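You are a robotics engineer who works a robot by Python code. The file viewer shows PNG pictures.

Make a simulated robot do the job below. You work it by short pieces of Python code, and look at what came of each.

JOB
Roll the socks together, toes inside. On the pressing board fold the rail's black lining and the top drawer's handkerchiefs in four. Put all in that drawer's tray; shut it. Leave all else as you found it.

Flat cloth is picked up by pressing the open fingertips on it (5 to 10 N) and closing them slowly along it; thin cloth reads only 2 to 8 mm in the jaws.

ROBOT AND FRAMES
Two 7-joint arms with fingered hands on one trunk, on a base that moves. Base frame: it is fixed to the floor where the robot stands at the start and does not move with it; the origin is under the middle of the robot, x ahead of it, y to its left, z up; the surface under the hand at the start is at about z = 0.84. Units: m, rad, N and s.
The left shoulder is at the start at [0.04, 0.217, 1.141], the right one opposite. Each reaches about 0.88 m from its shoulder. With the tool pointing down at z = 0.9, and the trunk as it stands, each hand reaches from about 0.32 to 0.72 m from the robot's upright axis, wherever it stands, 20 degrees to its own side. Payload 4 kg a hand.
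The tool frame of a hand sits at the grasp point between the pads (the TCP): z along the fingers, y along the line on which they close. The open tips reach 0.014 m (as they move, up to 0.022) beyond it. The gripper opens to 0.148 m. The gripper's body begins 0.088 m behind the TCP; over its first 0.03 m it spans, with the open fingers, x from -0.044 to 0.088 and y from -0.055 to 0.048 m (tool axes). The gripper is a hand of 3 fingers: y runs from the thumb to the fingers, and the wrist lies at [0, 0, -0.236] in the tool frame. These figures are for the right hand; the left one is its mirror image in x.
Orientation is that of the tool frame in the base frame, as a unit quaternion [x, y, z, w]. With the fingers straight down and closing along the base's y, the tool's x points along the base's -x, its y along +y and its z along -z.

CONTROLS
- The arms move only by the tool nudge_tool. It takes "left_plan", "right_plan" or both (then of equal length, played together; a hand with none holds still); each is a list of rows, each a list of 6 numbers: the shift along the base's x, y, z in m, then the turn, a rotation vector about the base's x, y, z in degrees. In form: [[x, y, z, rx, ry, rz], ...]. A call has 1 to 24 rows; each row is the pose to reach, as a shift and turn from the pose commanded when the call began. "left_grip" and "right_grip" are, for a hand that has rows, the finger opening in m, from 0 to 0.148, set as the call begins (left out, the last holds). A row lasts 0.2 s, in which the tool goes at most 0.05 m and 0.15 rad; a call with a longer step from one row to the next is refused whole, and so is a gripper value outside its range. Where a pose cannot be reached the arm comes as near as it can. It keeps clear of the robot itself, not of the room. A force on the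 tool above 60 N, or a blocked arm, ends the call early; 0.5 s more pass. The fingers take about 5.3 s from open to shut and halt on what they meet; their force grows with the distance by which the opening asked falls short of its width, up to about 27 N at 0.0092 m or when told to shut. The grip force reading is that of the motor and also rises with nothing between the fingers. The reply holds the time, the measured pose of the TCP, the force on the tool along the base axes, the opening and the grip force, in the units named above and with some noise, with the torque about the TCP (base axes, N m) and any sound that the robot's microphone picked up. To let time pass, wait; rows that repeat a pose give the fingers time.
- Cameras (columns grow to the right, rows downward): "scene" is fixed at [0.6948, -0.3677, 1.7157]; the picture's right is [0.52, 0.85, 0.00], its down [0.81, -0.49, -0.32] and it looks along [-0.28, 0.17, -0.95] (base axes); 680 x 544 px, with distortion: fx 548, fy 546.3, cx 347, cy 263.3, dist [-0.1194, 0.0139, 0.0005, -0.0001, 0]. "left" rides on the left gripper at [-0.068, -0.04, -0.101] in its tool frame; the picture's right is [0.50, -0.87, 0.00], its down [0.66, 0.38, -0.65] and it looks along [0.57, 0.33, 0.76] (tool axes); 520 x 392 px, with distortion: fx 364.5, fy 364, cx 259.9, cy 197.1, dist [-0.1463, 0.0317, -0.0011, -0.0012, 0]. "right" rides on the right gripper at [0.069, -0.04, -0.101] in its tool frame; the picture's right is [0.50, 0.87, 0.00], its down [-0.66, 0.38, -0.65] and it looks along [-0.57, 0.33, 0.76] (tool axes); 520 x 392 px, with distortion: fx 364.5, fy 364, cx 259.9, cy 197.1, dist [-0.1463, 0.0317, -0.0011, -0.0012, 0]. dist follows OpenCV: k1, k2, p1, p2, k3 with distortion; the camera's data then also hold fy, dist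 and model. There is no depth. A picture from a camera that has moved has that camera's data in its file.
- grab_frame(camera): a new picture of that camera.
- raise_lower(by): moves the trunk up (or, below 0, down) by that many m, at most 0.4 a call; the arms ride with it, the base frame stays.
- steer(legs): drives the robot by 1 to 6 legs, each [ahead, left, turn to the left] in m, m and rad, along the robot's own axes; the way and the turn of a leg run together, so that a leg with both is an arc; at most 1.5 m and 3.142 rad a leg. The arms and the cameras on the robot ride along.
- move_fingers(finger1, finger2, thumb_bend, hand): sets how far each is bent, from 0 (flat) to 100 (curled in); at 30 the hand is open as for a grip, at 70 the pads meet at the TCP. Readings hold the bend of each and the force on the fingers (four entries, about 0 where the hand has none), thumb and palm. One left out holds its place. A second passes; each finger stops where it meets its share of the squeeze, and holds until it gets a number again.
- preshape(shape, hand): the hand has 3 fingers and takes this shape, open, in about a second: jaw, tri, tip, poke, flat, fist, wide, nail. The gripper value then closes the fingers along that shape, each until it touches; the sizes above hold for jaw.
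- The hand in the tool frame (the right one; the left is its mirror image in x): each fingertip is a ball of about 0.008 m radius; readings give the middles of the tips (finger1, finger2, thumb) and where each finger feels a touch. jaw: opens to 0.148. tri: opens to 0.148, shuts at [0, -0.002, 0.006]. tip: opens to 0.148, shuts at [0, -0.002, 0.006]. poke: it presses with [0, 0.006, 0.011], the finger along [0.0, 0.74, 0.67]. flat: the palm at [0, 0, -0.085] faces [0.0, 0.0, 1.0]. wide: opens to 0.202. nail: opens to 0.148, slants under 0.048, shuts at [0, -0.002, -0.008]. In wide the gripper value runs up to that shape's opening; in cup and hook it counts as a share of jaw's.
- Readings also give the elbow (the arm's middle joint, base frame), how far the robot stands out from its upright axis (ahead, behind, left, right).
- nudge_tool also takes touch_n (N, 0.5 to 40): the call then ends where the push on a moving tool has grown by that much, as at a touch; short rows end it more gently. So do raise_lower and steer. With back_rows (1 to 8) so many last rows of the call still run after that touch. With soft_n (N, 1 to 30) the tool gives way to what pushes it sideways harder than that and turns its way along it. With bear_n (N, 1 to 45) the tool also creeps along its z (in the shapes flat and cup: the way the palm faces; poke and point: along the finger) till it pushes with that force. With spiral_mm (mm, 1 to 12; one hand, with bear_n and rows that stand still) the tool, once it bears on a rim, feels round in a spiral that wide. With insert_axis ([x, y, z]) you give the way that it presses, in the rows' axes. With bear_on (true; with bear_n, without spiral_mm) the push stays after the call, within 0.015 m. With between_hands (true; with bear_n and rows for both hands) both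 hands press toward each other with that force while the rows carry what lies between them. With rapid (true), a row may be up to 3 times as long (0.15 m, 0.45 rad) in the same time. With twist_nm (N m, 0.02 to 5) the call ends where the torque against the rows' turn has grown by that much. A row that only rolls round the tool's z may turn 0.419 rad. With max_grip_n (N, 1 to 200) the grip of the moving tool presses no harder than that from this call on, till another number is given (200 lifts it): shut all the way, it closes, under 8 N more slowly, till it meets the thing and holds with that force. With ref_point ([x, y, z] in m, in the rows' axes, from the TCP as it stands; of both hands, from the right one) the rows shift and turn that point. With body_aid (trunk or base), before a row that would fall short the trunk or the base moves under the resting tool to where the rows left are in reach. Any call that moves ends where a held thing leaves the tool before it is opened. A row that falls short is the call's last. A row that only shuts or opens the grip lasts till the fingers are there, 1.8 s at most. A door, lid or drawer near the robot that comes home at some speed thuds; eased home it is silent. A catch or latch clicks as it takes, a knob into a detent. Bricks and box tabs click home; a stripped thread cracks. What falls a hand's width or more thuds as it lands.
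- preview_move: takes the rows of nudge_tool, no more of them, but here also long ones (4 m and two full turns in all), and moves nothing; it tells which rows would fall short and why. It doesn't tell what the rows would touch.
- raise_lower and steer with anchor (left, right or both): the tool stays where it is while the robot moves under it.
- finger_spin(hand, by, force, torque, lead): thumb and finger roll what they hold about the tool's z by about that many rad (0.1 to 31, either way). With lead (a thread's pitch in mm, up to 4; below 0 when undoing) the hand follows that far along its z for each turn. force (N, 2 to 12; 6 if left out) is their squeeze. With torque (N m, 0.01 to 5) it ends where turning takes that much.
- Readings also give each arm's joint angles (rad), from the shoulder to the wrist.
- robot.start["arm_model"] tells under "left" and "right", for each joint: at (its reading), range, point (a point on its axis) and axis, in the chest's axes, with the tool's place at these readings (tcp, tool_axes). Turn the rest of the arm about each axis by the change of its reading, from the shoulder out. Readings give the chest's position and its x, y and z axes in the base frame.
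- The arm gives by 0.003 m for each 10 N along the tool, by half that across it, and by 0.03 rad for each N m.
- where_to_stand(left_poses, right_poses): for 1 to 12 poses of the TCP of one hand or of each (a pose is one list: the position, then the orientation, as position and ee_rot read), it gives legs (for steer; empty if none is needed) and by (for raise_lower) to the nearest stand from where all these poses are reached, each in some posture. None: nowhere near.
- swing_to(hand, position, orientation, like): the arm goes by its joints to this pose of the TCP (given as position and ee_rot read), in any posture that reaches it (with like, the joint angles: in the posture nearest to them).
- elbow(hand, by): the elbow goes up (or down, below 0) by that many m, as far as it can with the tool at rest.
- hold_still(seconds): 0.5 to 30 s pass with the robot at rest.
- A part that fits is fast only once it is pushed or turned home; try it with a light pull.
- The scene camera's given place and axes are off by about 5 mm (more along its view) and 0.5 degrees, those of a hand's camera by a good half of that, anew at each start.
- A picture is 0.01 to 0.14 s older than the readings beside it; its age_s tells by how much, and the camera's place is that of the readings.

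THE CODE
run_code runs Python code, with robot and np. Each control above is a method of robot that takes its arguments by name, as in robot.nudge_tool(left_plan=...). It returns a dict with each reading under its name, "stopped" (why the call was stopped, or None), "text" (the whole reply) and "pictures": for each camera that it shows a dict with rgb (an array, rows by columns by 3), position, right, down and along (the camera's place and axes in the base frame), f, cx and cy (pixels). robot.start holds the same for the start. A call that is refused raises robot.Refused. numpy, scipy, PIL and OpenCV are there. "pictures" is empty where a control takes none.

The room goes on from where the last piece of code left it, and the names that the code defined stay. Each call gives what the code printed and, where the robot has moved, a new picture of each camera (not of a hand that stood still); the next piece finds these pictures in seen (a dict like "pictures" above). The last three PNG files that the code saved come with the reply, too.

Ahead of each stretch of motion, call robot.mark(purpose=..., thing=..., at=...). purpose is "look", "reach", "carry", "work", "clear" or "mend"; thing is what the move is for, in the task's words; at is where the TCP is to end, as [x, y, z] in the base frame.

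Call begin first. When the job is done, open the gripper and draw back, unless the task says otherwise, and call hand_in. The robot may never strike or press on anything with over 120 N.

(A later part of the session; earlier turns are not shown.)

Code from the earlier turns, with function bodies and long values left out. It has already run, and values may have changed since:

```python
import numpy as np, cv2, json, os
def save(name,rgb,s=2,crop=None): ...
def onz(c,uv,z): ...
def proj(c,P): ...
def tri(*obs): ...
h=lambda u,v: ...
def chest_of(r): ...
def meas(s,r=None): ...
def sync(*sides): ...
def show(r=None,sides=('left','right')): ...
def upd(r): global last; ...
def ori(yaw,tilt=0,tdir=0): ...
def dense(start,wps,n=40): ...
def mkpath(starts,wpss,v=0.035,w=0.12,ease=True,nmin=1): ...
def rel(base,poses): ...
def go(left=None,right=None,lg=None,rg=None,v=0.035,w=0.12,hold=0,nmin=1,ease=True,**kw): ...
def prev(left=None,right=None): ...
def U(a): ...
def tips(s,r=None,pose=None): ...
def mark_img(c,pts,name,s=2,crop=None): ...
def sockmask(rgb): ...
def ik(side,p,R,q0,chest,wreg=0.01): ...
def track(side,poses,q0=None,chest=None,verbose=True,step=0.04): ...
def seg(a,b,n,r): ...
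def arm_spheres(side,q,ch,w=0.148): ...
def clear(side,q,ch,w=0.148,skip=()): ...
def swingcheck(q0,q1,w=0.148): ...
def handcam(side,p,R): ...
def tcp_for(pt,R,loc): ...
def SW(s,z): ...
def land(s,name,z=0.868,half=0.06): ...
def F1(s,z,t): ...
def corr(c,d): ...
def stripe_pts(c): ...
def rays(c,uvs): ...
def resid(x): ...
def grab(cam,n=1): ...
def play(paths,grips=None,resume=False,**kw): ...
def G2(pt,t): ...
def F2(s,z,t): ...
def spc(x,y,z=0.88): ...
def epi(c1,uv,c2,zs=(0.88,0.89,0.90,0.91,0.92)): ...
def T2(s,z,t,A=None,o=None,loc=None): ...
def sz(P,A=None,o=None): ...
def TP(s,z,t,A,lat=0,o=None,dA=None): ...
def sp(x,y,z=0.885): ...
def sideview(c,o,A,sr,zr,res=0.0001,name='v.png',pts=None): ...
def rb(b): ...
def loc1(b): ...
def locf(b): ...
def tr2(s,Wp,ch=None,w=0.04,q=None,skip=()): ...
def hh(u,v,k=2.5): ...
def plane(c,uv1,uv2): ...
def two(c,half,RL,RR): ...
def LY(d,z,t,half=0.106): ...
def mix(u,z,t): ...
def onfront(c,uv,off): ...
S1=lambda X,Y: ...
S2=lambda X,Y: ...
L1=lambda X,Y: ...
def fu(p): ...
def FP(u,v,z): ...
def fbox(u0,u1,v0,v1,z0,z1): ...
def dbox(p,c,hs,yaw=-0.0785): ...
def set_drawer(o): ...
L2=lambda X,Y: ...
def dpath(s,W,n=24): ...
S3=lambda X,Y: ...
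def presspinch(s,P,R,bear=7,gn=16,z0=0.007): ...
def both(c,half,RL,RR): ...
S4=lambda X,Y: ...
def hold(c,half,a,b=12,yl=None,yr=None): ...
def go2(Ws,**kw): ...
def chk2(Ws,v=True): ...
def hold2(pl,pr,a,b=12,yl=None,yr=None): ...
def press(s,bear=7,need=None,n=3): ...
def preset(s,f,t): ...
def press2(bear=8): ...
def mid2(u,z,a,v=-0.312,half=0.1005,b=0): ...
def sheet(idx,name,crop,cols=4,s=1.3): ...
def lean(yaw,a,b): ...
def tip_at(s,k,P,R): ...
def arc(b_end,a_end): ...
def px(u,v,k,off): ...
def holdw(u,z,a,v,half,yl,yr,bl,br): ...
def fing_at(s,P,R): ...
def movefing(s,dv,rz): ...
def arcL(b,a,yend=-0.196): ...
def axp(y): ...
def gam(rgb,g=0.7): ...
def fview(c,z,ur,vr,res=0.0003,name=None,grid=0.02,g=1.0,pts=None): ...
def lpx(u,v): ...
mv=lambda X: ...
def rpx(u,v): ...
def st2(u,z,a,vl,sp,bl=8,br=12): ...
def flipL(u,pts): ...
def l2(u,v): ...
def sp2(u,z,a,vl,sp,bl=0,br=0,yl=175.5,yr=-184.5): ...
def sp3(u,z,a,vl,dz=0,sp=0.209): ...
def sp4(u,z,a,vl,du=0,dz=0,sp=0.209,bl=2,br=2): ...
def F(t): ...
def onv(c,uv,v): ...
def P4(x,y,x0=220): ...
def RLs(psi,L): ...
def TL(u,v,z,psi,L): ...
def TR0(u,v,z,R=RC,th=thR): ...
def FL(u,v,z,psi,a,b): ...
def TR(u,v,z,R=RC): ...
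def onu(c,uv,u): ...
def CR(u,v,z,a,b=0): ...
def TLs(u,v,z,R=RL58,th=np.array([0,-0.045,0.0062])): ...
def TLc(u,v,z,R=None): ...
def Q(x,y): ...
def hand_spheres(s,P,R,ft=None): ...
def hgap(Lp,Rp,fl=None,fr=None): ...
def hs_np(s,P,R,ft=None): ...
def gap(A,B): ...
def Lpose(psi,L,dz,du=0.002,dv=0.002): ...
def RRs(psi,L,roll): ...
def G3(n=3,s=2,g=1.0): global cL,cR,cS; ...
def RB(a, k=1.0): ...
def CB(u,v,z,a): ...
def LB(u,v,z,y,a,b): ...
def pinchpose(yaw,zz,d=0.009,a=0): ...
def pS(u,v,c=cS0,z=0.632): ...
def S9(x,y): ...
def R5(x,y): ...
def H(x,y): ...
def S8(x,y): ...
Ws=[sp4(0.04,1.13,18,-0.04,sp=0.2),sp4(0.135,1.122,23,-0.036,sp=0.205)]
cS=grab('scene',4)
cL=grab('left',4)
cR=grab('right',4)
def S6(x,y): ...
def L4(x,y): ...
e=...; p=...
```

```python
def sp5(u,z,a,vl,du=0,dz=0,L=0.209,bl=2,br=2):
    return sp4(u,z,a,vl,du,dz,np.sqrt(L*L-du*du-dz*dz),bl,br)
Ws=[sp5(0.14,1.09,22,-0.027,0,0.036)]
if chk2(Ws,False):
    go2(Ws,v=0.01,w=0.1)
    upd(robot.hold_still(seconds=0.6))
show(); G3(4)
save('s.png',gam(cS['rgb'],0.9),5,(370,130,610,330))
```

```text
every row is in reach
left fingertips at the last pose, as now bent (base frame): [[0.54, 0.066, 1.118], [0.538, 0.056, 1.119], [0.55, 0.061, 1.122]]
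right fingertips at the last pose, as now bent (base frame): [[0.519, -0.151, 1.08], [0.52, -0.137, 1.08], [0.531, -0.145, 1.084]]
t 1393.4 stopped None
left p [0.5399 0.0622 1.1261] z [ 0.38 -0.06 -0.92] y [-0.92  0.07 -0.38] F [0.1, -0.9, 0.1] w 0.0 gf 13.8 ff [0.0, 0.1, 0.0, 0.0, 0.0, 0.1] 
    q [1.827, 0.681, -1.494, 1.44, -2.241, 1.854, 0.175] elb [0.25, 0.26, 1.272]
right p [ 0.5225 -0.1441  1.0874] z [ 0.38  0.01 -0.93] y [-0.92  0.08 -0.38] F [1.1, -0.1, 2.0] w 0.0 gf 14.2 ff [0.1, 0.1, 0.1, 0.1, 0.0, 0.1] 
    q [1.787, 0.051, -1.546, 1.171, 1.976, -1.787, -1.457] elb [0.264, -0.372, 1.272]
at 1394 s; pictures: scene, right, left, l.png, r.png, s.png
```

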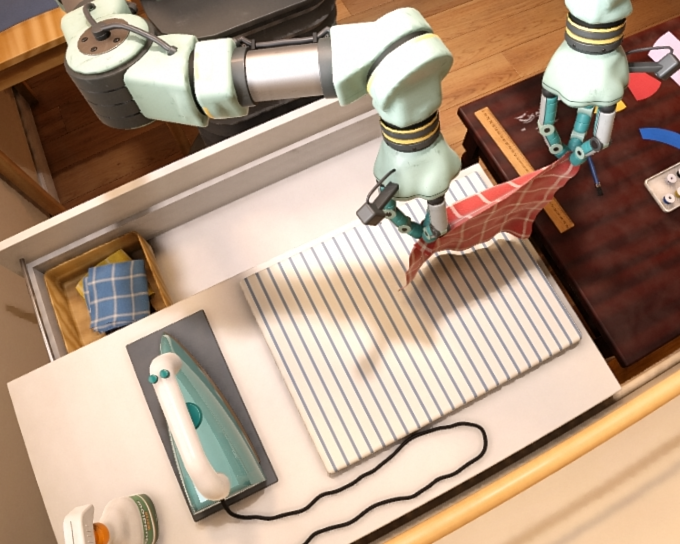

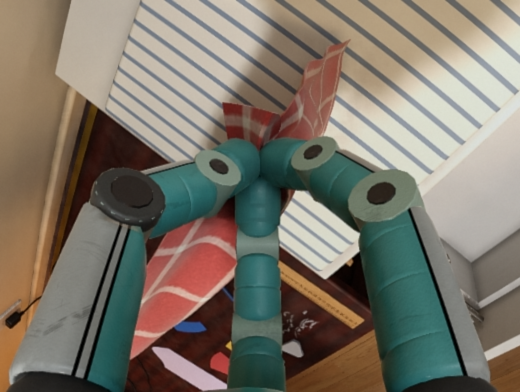

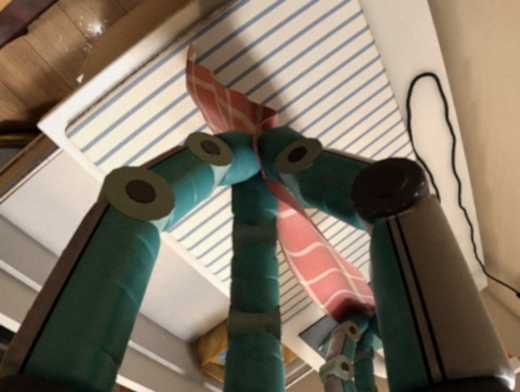

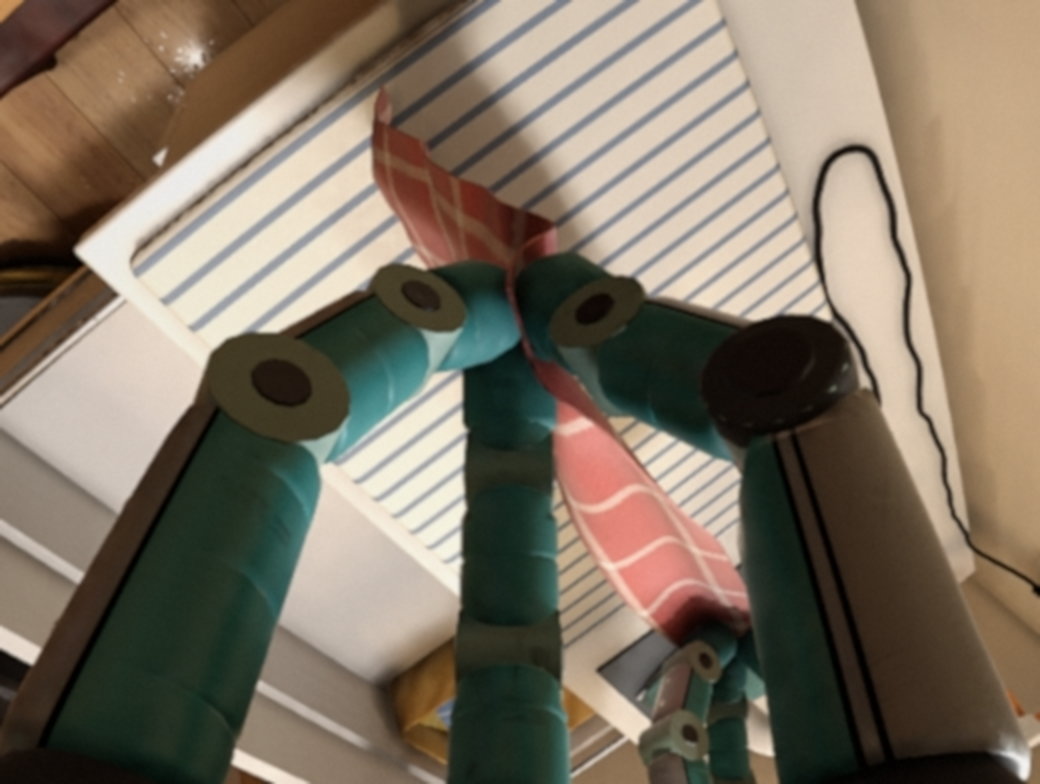

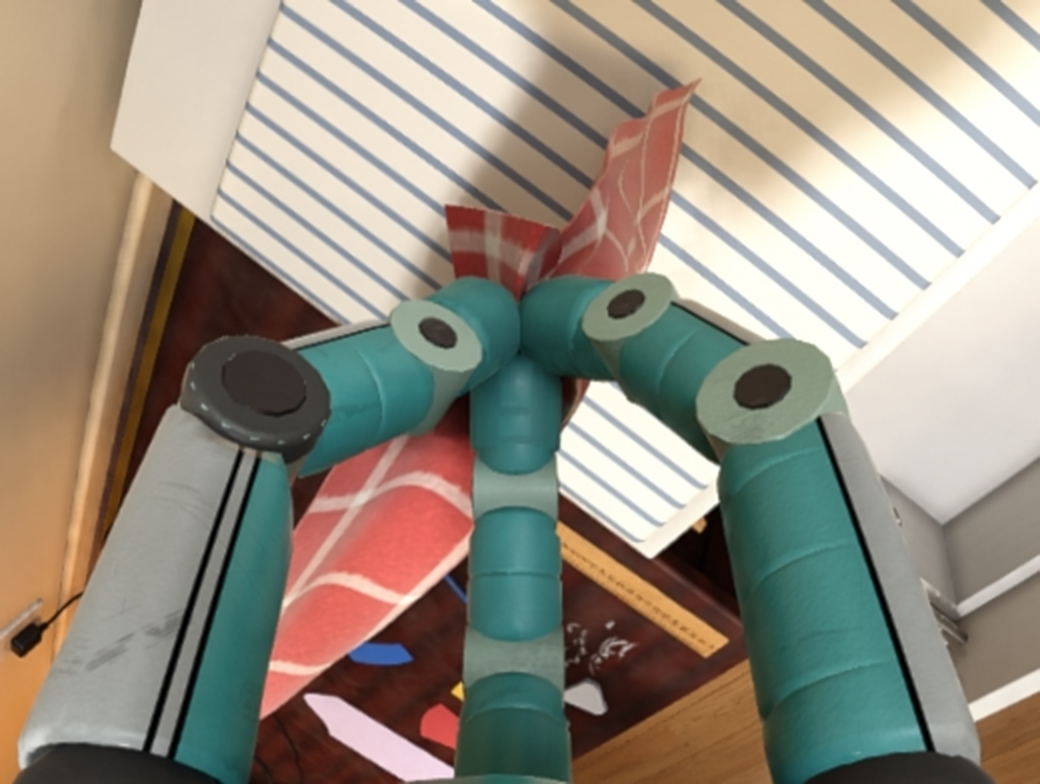

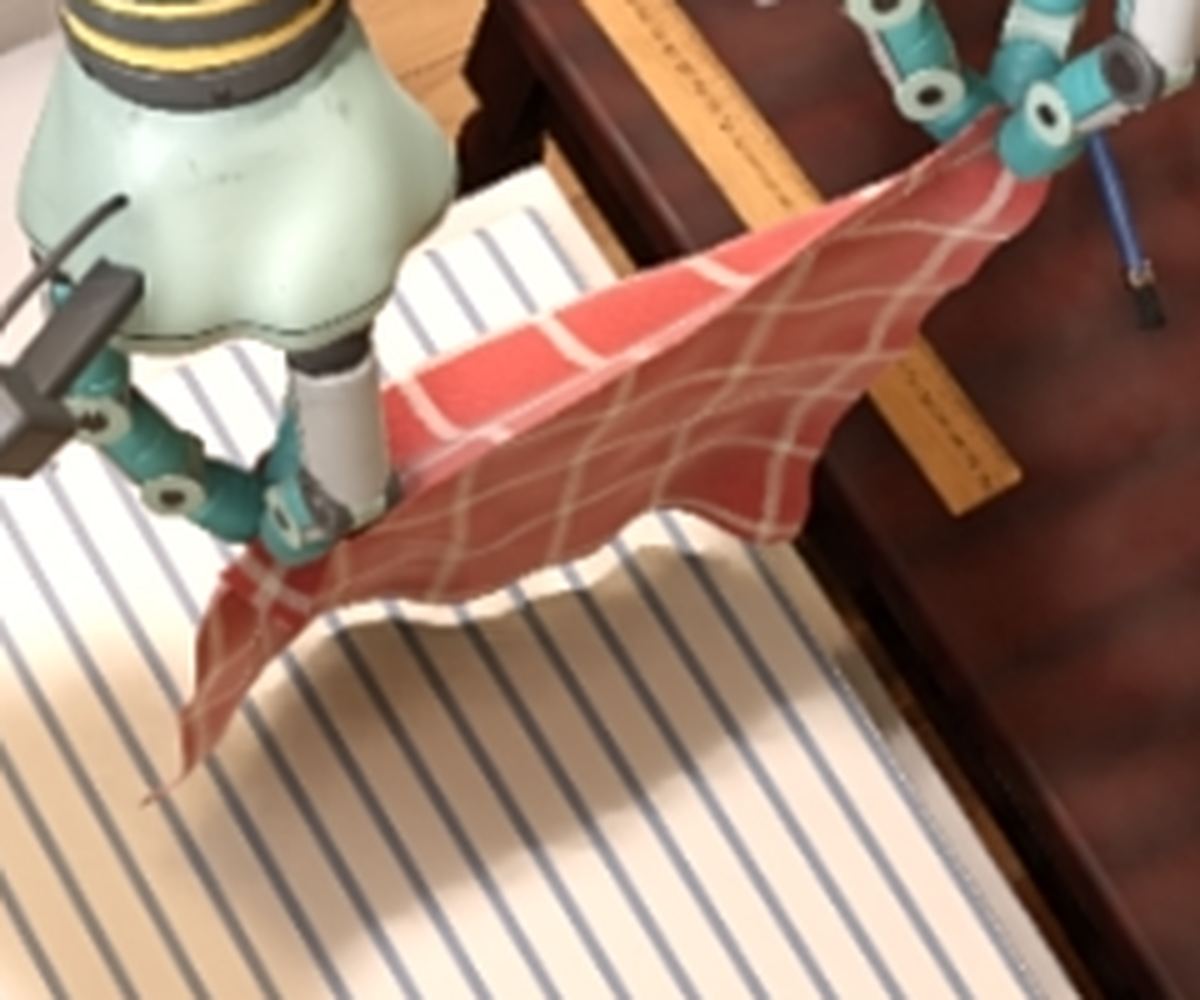

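```python
def S5(x,y): return (370+x/5-0.5,130+y/5-0.5)
p,e=tri((cS,S5(138,805)),(cR,H(702,78))); print('BR',fu(p),e)
for z in (0.87,0.875,0.88,0.89): print(fu(onz(cL,H(384,86),z)),(proj(cS,onz(cL,H(384,86),z))+0.5-[370,130])*5)
for x,y in [(440,605),(560,565),(660,508),(770,543)]: print(fu(onz(cS,S5(x,y),0.88)))
```

```text
BR [ 0.1518 -0.2607  0.8862] [0.0003, 0.0003]
[ 0.171  -0.0284  0.87  ] [[772.0995 566.2384]]
[ 0.1705 -0.0274  0.875 ] [[778.4525 558.5873]]
[ 0.1701 -0.0264  0.88  ] [[784.8633 550.8634]]
[ 0.1693 -0.0245  0.89  ] [[797.8611 535.1937]]
[ 0.1351 -0.1394  0.88  ]
[ 0.1408 -0.0967  0.88  ]
[ 0.1384 -0.056   0.88  ]
[ 0.1656 -0.0294  0.88  ]
at 1394 s; pictures: none, as the robot has not moved
```

```python
vl=-0.023
Ws=[sp5(0.132,1.064,22,vl,0,0.036),sp5(0.098,1.048,20,vl,-0.006,0.035),sp5(0.05,1.026,16,vl,-0.014,0.033),sp5(0.005,1.0,12,vl,-0.02,0.029)]
if chk2(Ws,False):
    go2(Ws,v=0.014,w=0.1)
show(); G3(4)
fview(cS,0.863,(-0.06,0.24),(-0.33,0.03),0.00035,'f.png',0.02,0.9)
```

```text
every row is in reach
left fingertips at the last pose, as now bent (base frame): [[0.384, 0.082, 1.021], [0.382, 0.072, 1.022], [0.395, 0.077, 1.023]]
right fingertips at the last pose, as now bent (base frame): [[0.384, -0.136, 0.99], [0.385, -0.122, 0.991], [0.396, -0.13, 0.992]]
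t 1397.0 stopped None
left p [0.3853 0.0781 1.0295] z [ 0.21 -0.05 -0.98] y [-0.97  0.07 -0.21] F [0.2, -1.1, 0.4] w 0.0 gf 14.2 ff [0.1, 0.0, 0.0, 0.0, 0.1, 0.0] 
    q [1.689, 0.934, -1.487, 2.042, -2.231, 1.918, 0.49] elb [0.203, 0.333, 1.223]
right p [ 0.3882 -0.1303  0.9978] z [ 0.21  0.03 -0.98] y [-0.97  0.08 -0.21] F [0.7, -1.3, 1.1] w 0.0 gf 13.8 ff [0.1, 0.0, 0.1, 0.0, 0.0, 0.1] 
    q [1.728, 0.15, -1.653, 1.677, 2.037, -1.735, -1.072] elb [0.265, -0.408, 1.247]
at 1397 s; pictures: scene, right, left, l.png, r.png, f.png
```

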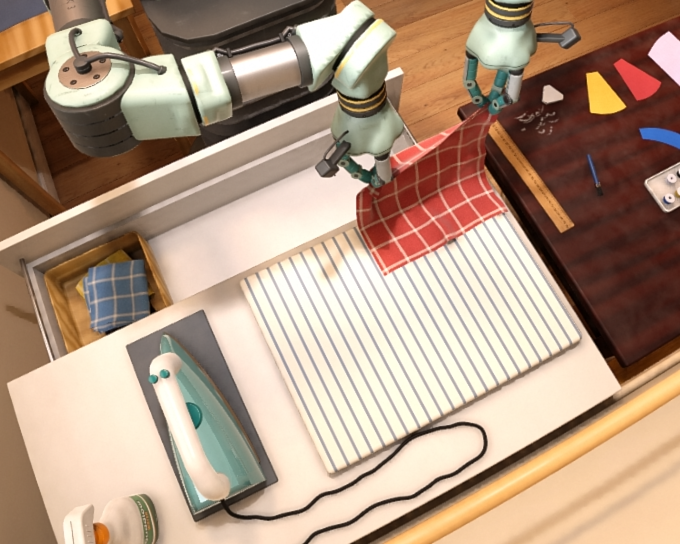

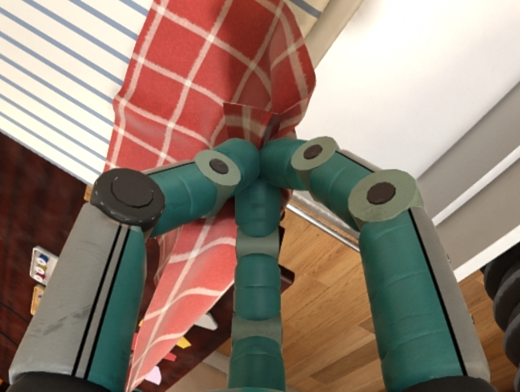

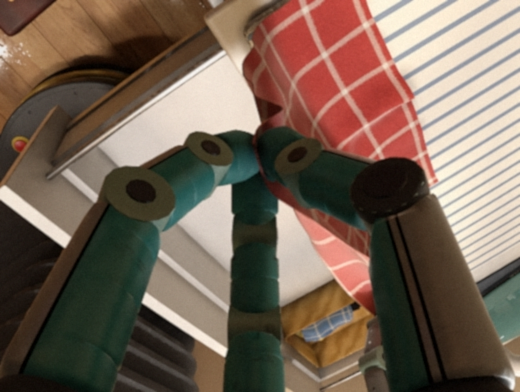

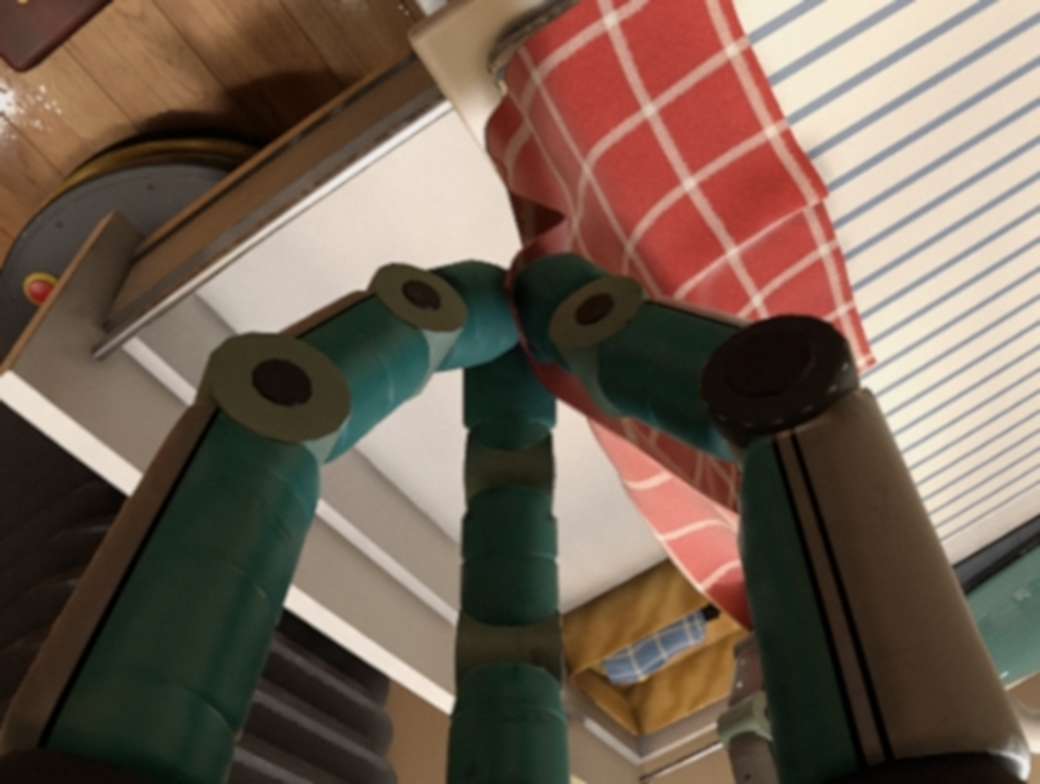

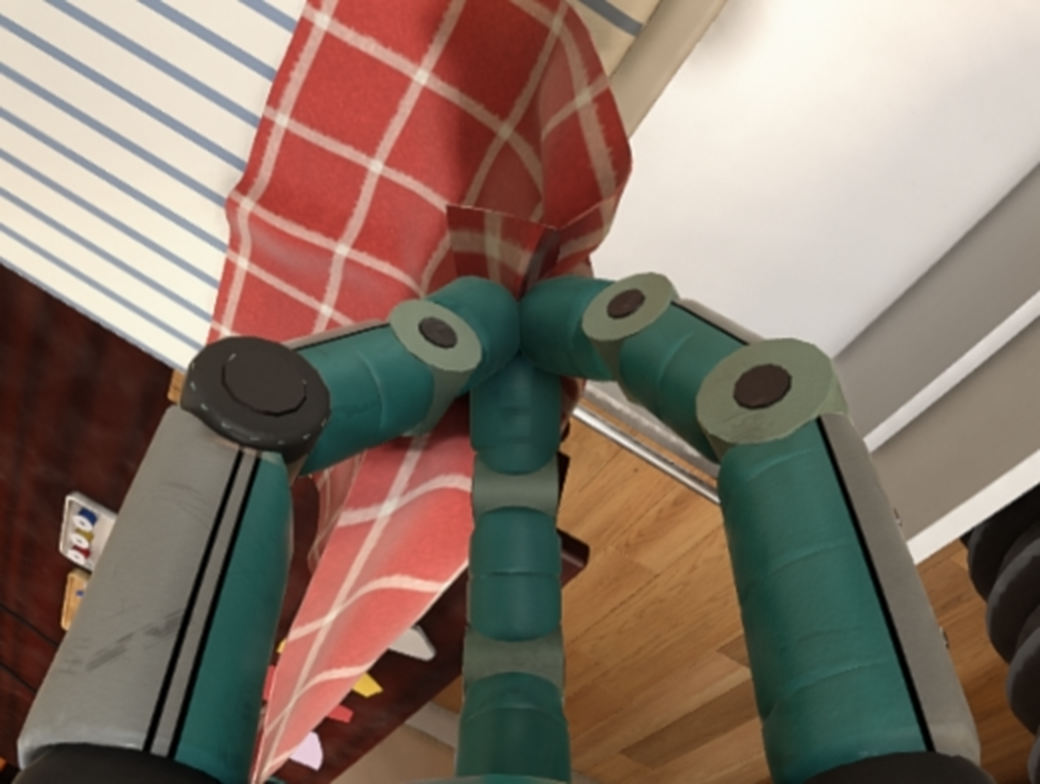

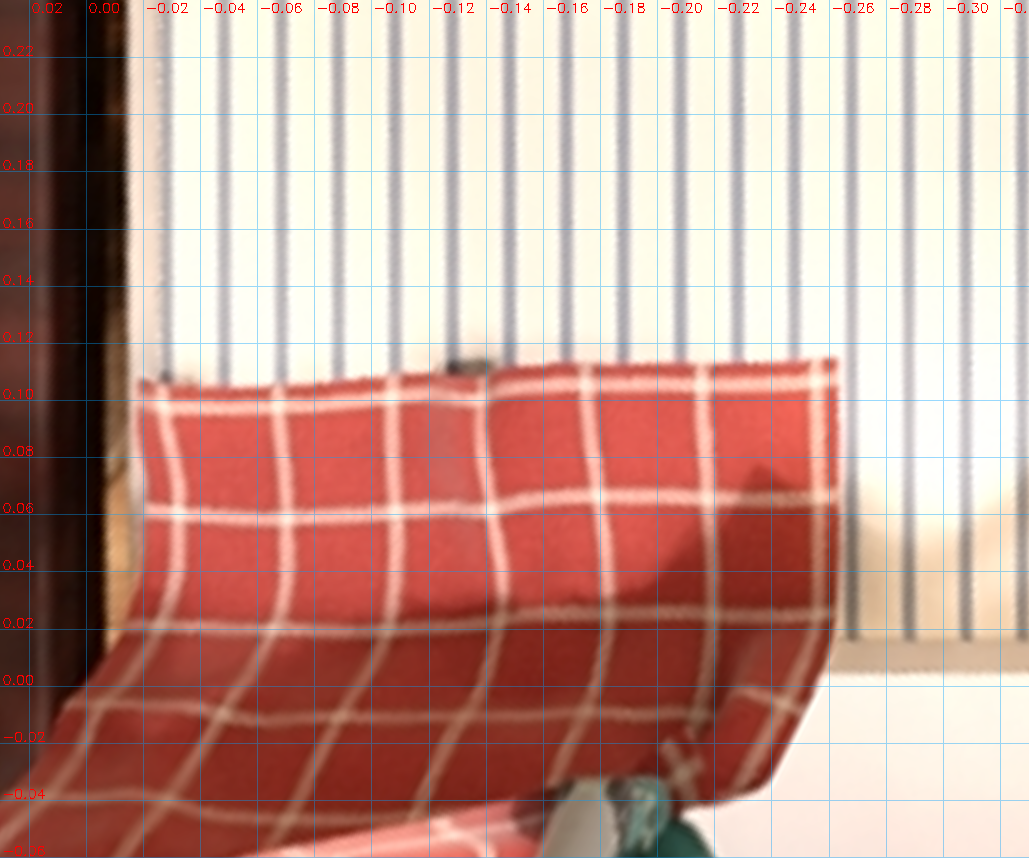

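```python
v2=-0.0135
Ws=[sp5(0.045,1.03,16,-0.021,-0.014,0.033),sp5(0.10,1.065,20,-0.017,-0.005,0.035),sp5(0.132,1.082,22,v2,0,0.036)]
Ws2=[sp5(0.134,1.064,22,v2,0,0.036),sp5(0.10,1.047,20,v2,-0.004,0.035),sp5(0.052,1.025,16,v2,-0.011,0.033),sp5(0.008,0.999,12,v2,-0.016,0.028)]
if chk2(Ws+Ws2,False):
    go2(Ws,v=0.02,w=0.1,hold=2)
    go2(Ws2,v=0.014,w=0.1)
show(); G3(4)
fview(cS,0.863,(-0.06,0.24),(-0.33,0.03),0.00035,'f.png',0.02,0.9)
```

```text
every row is in reach
left fingertips at the last pose, as now bent (base frame): [[0.392, 0.091, 1.019], [0.39, 0.081, 1.02], [0.403, 0.086, 1.021]]
right fingertips at the last pose, as now bent (base frame): [[0.388, -0.127, 0.989], [0.389, -0.113, 0.99], [0.4, -0.121, 0.991]]
t 1403.1 stopped None
left p [0.3932 0.0872 1.0272] z [ 0.21 -0.04 -0.98] y [-0.97  0.07 -0.21] F [0.7, -0.3, 0.5] w 0.0 gf 13.5 ff [0.0, 0.1, 0.0, 0.0, 0.0, 0.1] 
    q [1.686, 0.944, -1.494, 2.011, -2.229, 1.906, 0.454] elb [0.2, 0.336, 1.222]
right p [ 0.3911 -0.1216  0.9964] z [ 0.21  0.02 -0.98] y [-0.98  0.08 -0.2 ] F [0.8, -1.0, 0.8] w 0.0 gf 14.4 ff [0.1, 0.1, 0.1, 0.0, 0.0, 0.0] 
    q [1.717, 0.124, -1.646, 1.642, 2.042, -1.745, -1.075] elb [0.267, -0.399, 1.244]
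at 1403 s; pictures: scene, right, left, l.png, r.png, f.png
```

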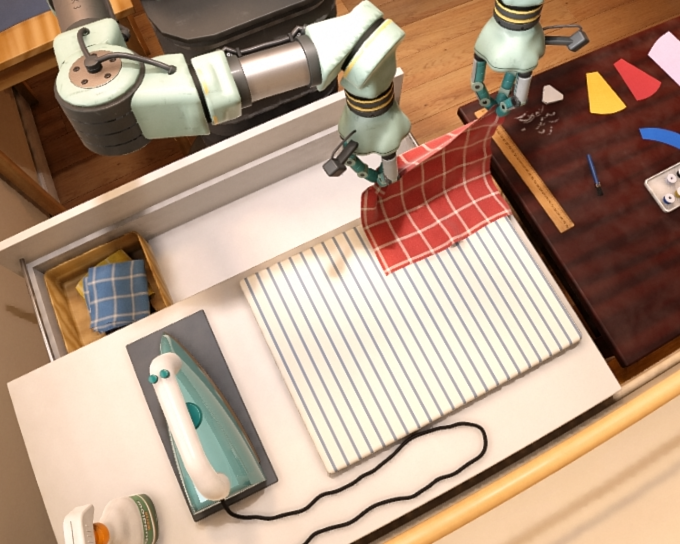

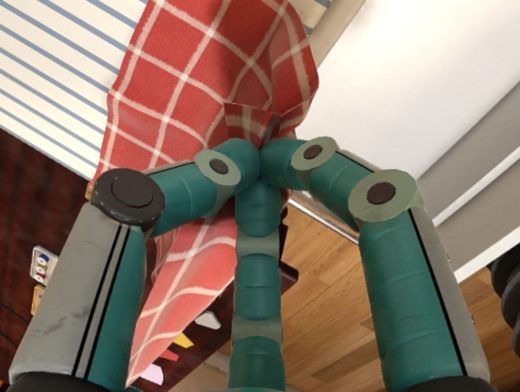

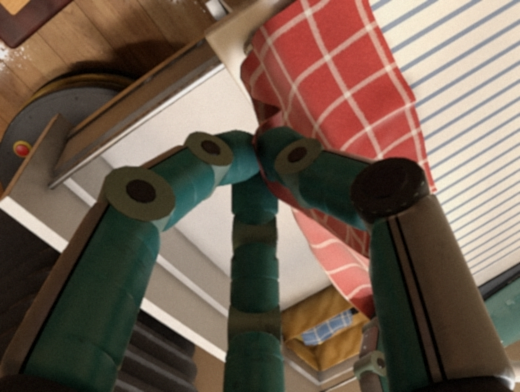

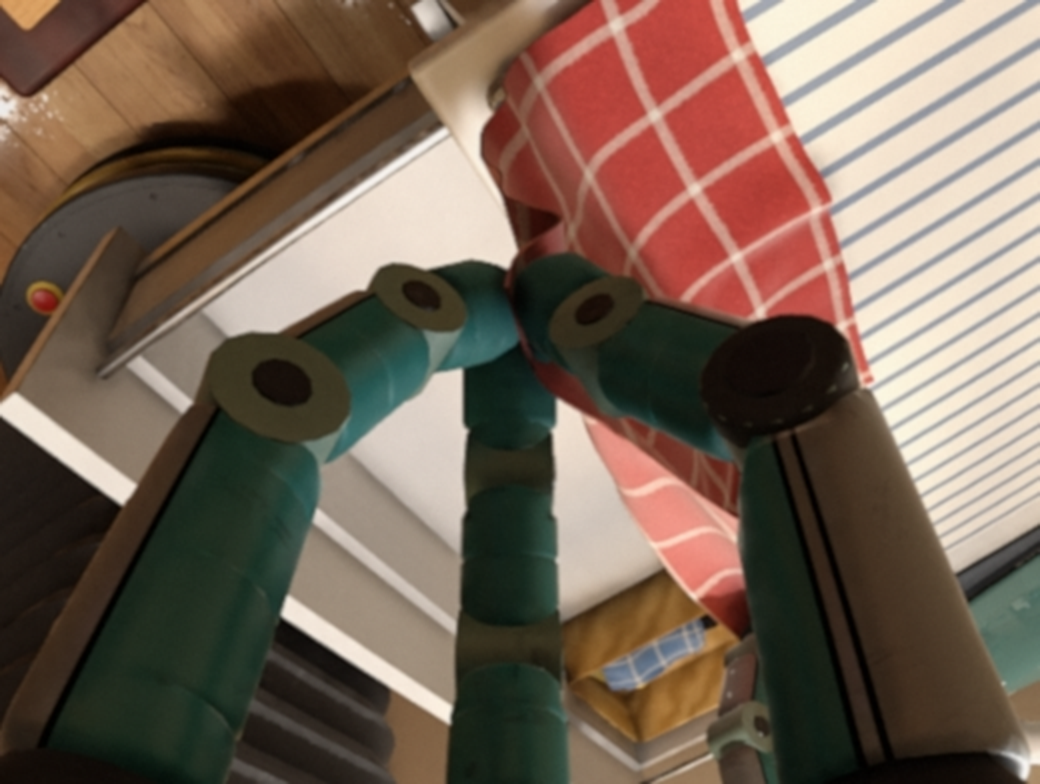

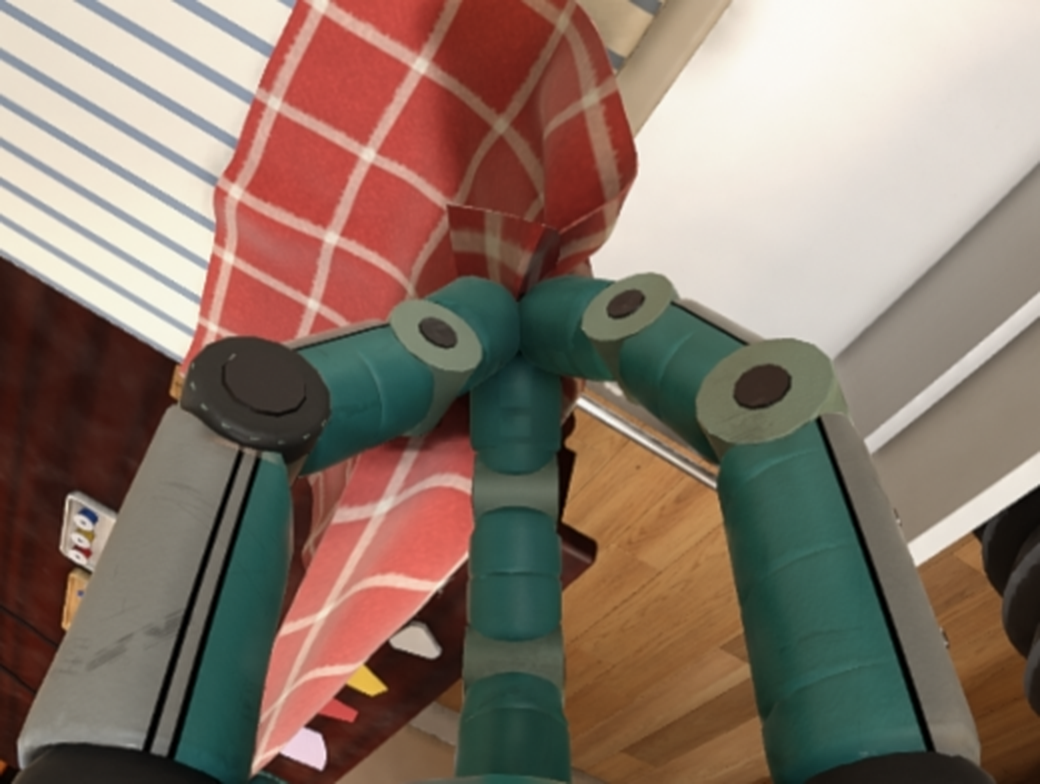

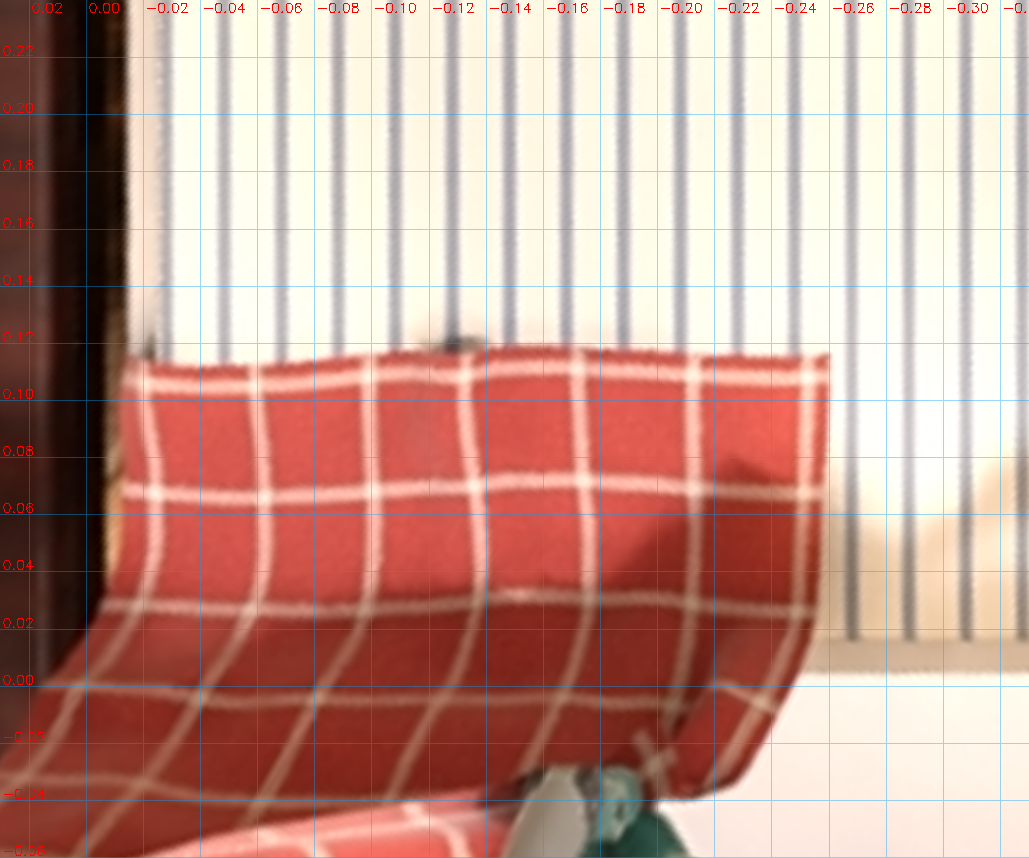

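```python
def pr(ur,zr,ul,zl,a,vl,L=0.2085): return sp5(ur,zr,a,vl,ul-ur,zl-zr,L)
Ws=[pr(-0.02,0.986,-0.037,1.012,11,-0.012),pr(-0.03,0.968,-0.044,0.996,10,-0.012)]
if chk2(Ws):
    go2(Ws,v=0.012,w=0.1)
show(); G3(4)
fview(cS,0.863,(-0.06,0.24),(-0.33,0.03),0.00035,'f.png',0.02,0.9)
```

```text
[0.36 0.09 1.02] err 0.000 0.0 q [ 1.66  0.98 -1.49  2.09 -2.22  1.91  0.5 ] elb [0.19 0.35 1.21] wr [0.32 0.1  1.25]
       [('top', 0.167), ('dleft', 0.247), ('side', 0.274)]
[0.36 0.09 1.  ] err 0.000 0.0 q [ 1.63  0.99 -1.5   2.11 -2.23  1.89  0.52] elb [0.19 0.35 1.21] wr [0.32 0.1  1.23]
       [('top', 0.152), ('dleft', 0.231), ('side', 0.259)]
[ 0.36 -0.12  0.99] err 0.000 0.0 q [ 1.71  0.12 -1.67  1.71  2.04 -1.73 -1.01] elb [ 0.27 -0.39  1.24] wr [ 0.32 -0.12  1.22]
       [('top', 0.132), ('handle', 0.254), ('dleft', 0.261)]
[ 0.35 -0.12  0.97] err 0.000 0.0 q [ 1.68  0.12 -1.68  1.74  2.01 -1.72 -0.99] elb [ 0.27 -0.39  1.23] wr [ 0.31 -0.12  1.2 ]
       [('top', 0.116), ('handle', 0.245), ('dleft', 0.247)]
every row is in reach
left fingertips at the last pose, as now bent (base frame): [[0.356, 0.095, 0.988], [0.354, 0.085, 0.989], [0.367, 0.09, 0.99]]
right fingertips at the last pose, as now bent (base frame): [[0.35, -0.123, 0.958], [0.351, -0.109, 0.959], [0.362, -0.117, 0.96]]
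t 1404.9 stopped None
left p [0.3567 0.0909 0.9963] z [ 0.17 -0.04 -0.98] y [-0.98  0.08 -0.18] F [0.7, -1.4, 0.9] w 0.0 gf 13.9 ff [0.0, 0.0, 0.0, 0.1, 0.1, 0.1] 
    q [1.62, 0.997, -1.496, 2.133, -2.241, 1.885, 0.532] elb [0.187, 0.349, 1.206]
right p [ 0.3537 -0.1163  0.9656] z [ 0.17  0.03 -0.98] y [-0.98  0.09 -0.17] F [0.5, -0.5, 1.5] w 0.0 gf 14.4 ff [0.0, 0.0, 0.0, 0.1, 0.0, 0.0] 
    q [1.684, 0.124, -1.684, 1.758, 2.004, -1.709, -0.972] elb [0.269, -0.399, 1.23]
at 1405 s; pictures: scene, right, left, l.png, r.png, f.png
```

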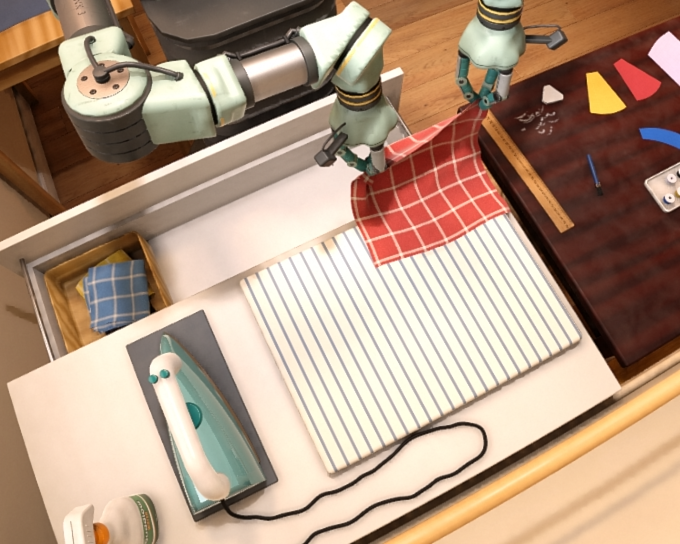

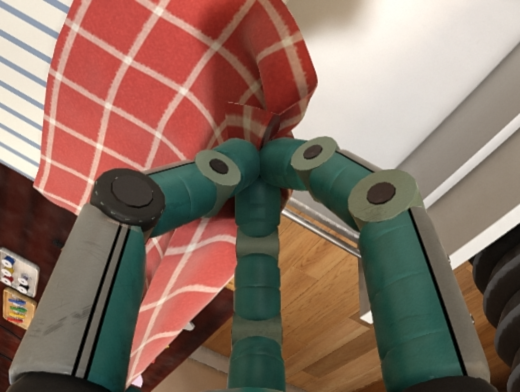

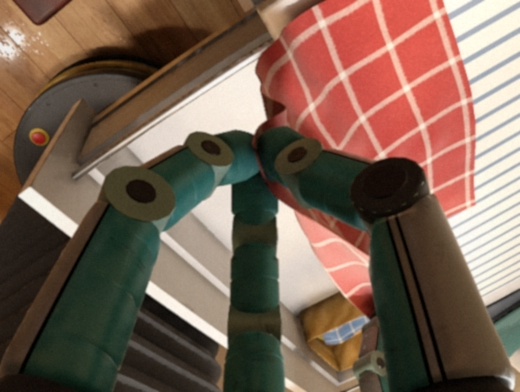

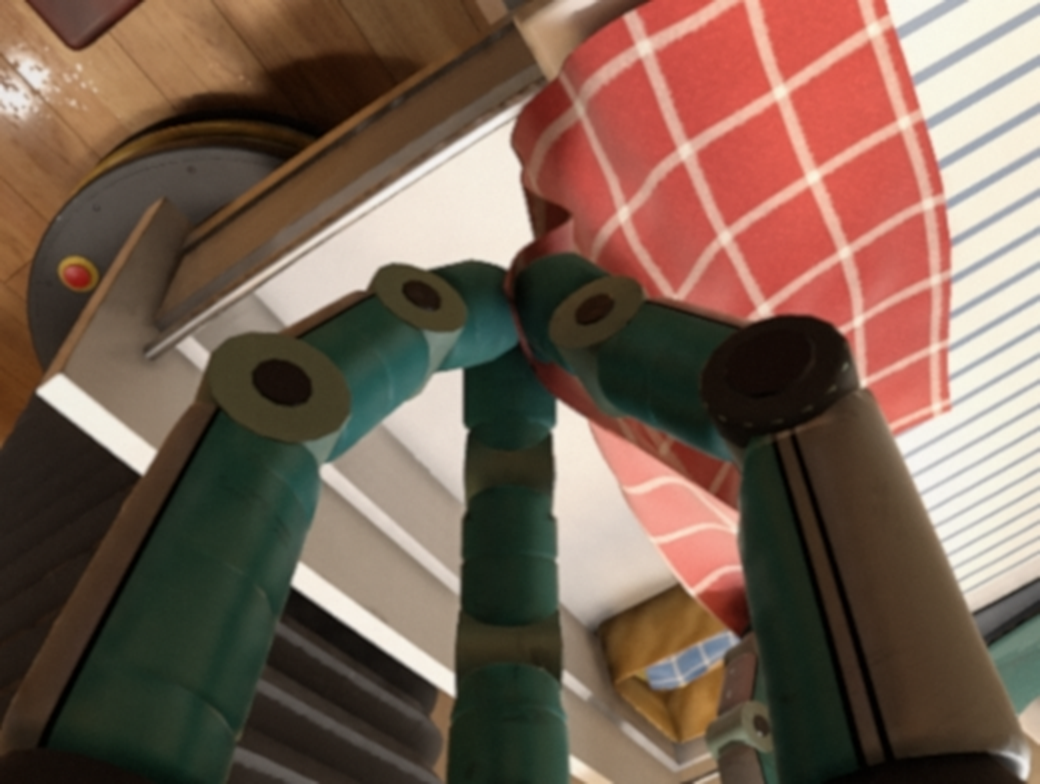

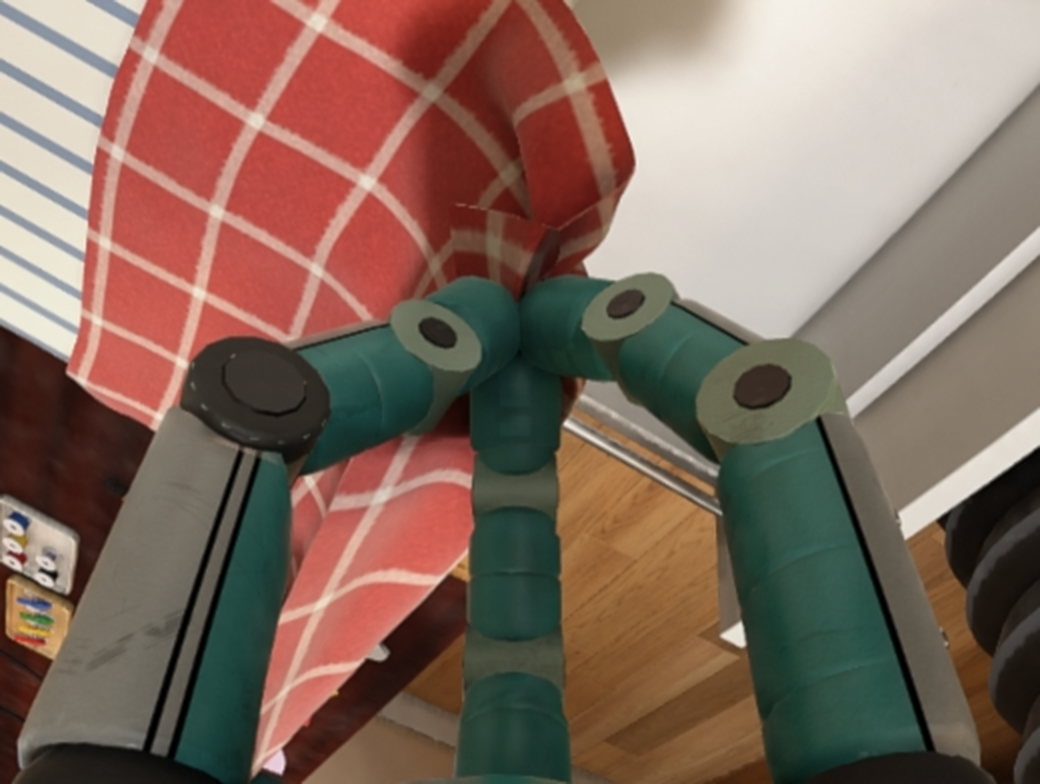

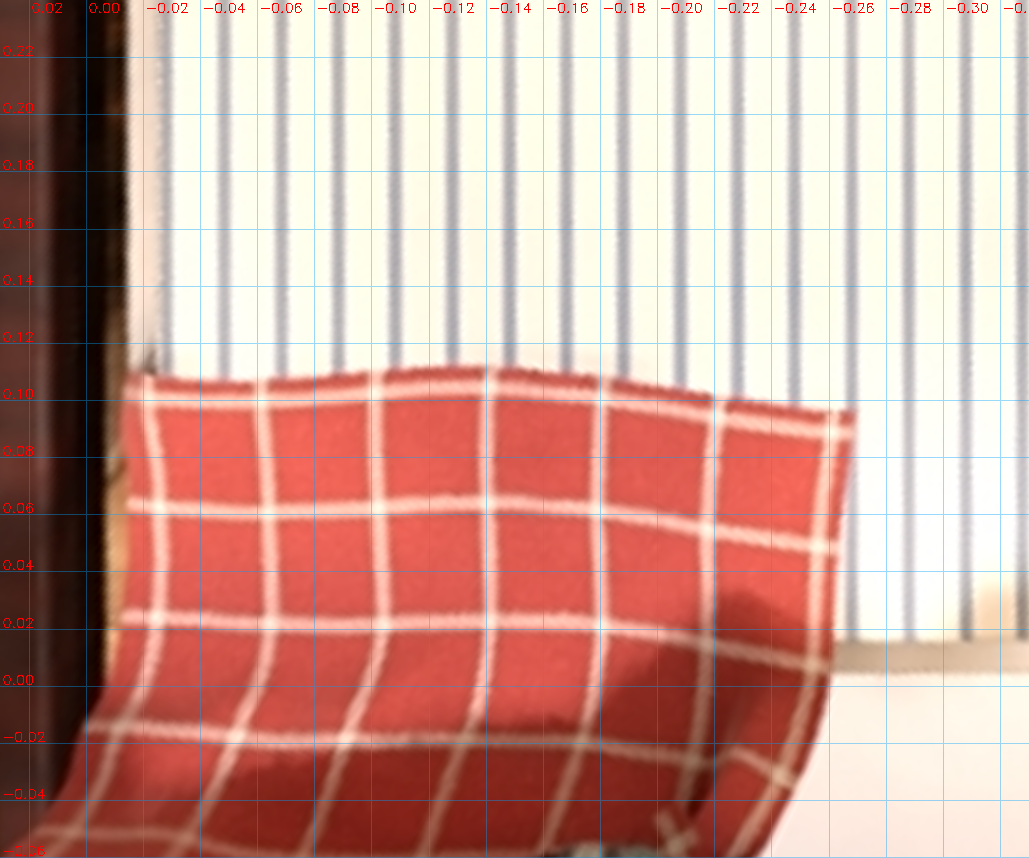

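```python
robot.mark(purpose='mend',thing='red handkerchief',at=list(FP(0.0,-0.217,0.99)))
v2=-0.0095
Ws=[sp5(0.0,0.998,13,-0.012,-0.014,0.03),sp5(0.05,1.035,16,-0.011,-0.012,0.033),sp5(0.10,1.066,20,v2,-0.005,0.035),sp5(0.132,1.082,22,v2,0,0.036)]
Ws2=[sp5(0.134,1.064,22,v2,0,0.036),sp5(0.10,1.047,20,v2,-0.004,0.035),sp5(0.052,1.025,16,v2,-0.011,0.033),sp5(0.006,0.999,12,v2,-0.017,0.028)]
if chk2(Ws+Ws2,False):
    go2(Ws,v=0.02,w=0.1,hold=2)
    go2(Ws2,v=0.014,w=0.1)
show(); G3(4)
fview(cS,0.863,(-0.06,0.24),(-0.33,0.03),0.00035,'f.png',0.02,0.9)
```

```text
every row is in reach
left fingertips at the last pose, as now bent (base frame): [[0.389, 0.095, 1.019], [0.387, 0.085, 1.02], [0.4, 0.09, 1.021]]
right fingertips at the last pose, as now bent (base frame): [[0.386, -0.123, 0.989], [0.387, -0.109, 0.99], [0.398, -0.117, 0.991]]
t 1411.9 stopped None
left p [0.3909 0.0909 1.0276] z [ 0.21 -0.05 -0.98] y [-0.97  0.07 -0.21] F [0.2, -0.8, 0.3] w 0.0 gf 13.8 ff [0.1, 0.1, 0.1, 0.0, 0.0, 0.0] 
    q [1.682, 0.958, -1.489, 2.018, -2.229, 1.908, 0.447] elb [0.197, 0.339, 1.221]
right p [ 0.3896 -0.1175  0.9968] z [ 0.21  0.02 -0.98] y [-0.97  0.08 -0.21] F [0.7, -1.5, 0.9] w 0.0 gf 13.8 ff [0.0, 0.0, 0.0, 0.0, 0.0, 0.0] 
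    q [1.717, 0.115, -1.644, 1.644, 2.037, -1.751, -1.061] elb [0.267, -0.395, 1.244]
at 1412 s; pictures: scene, right, left, l.png, r.png, f.png
```

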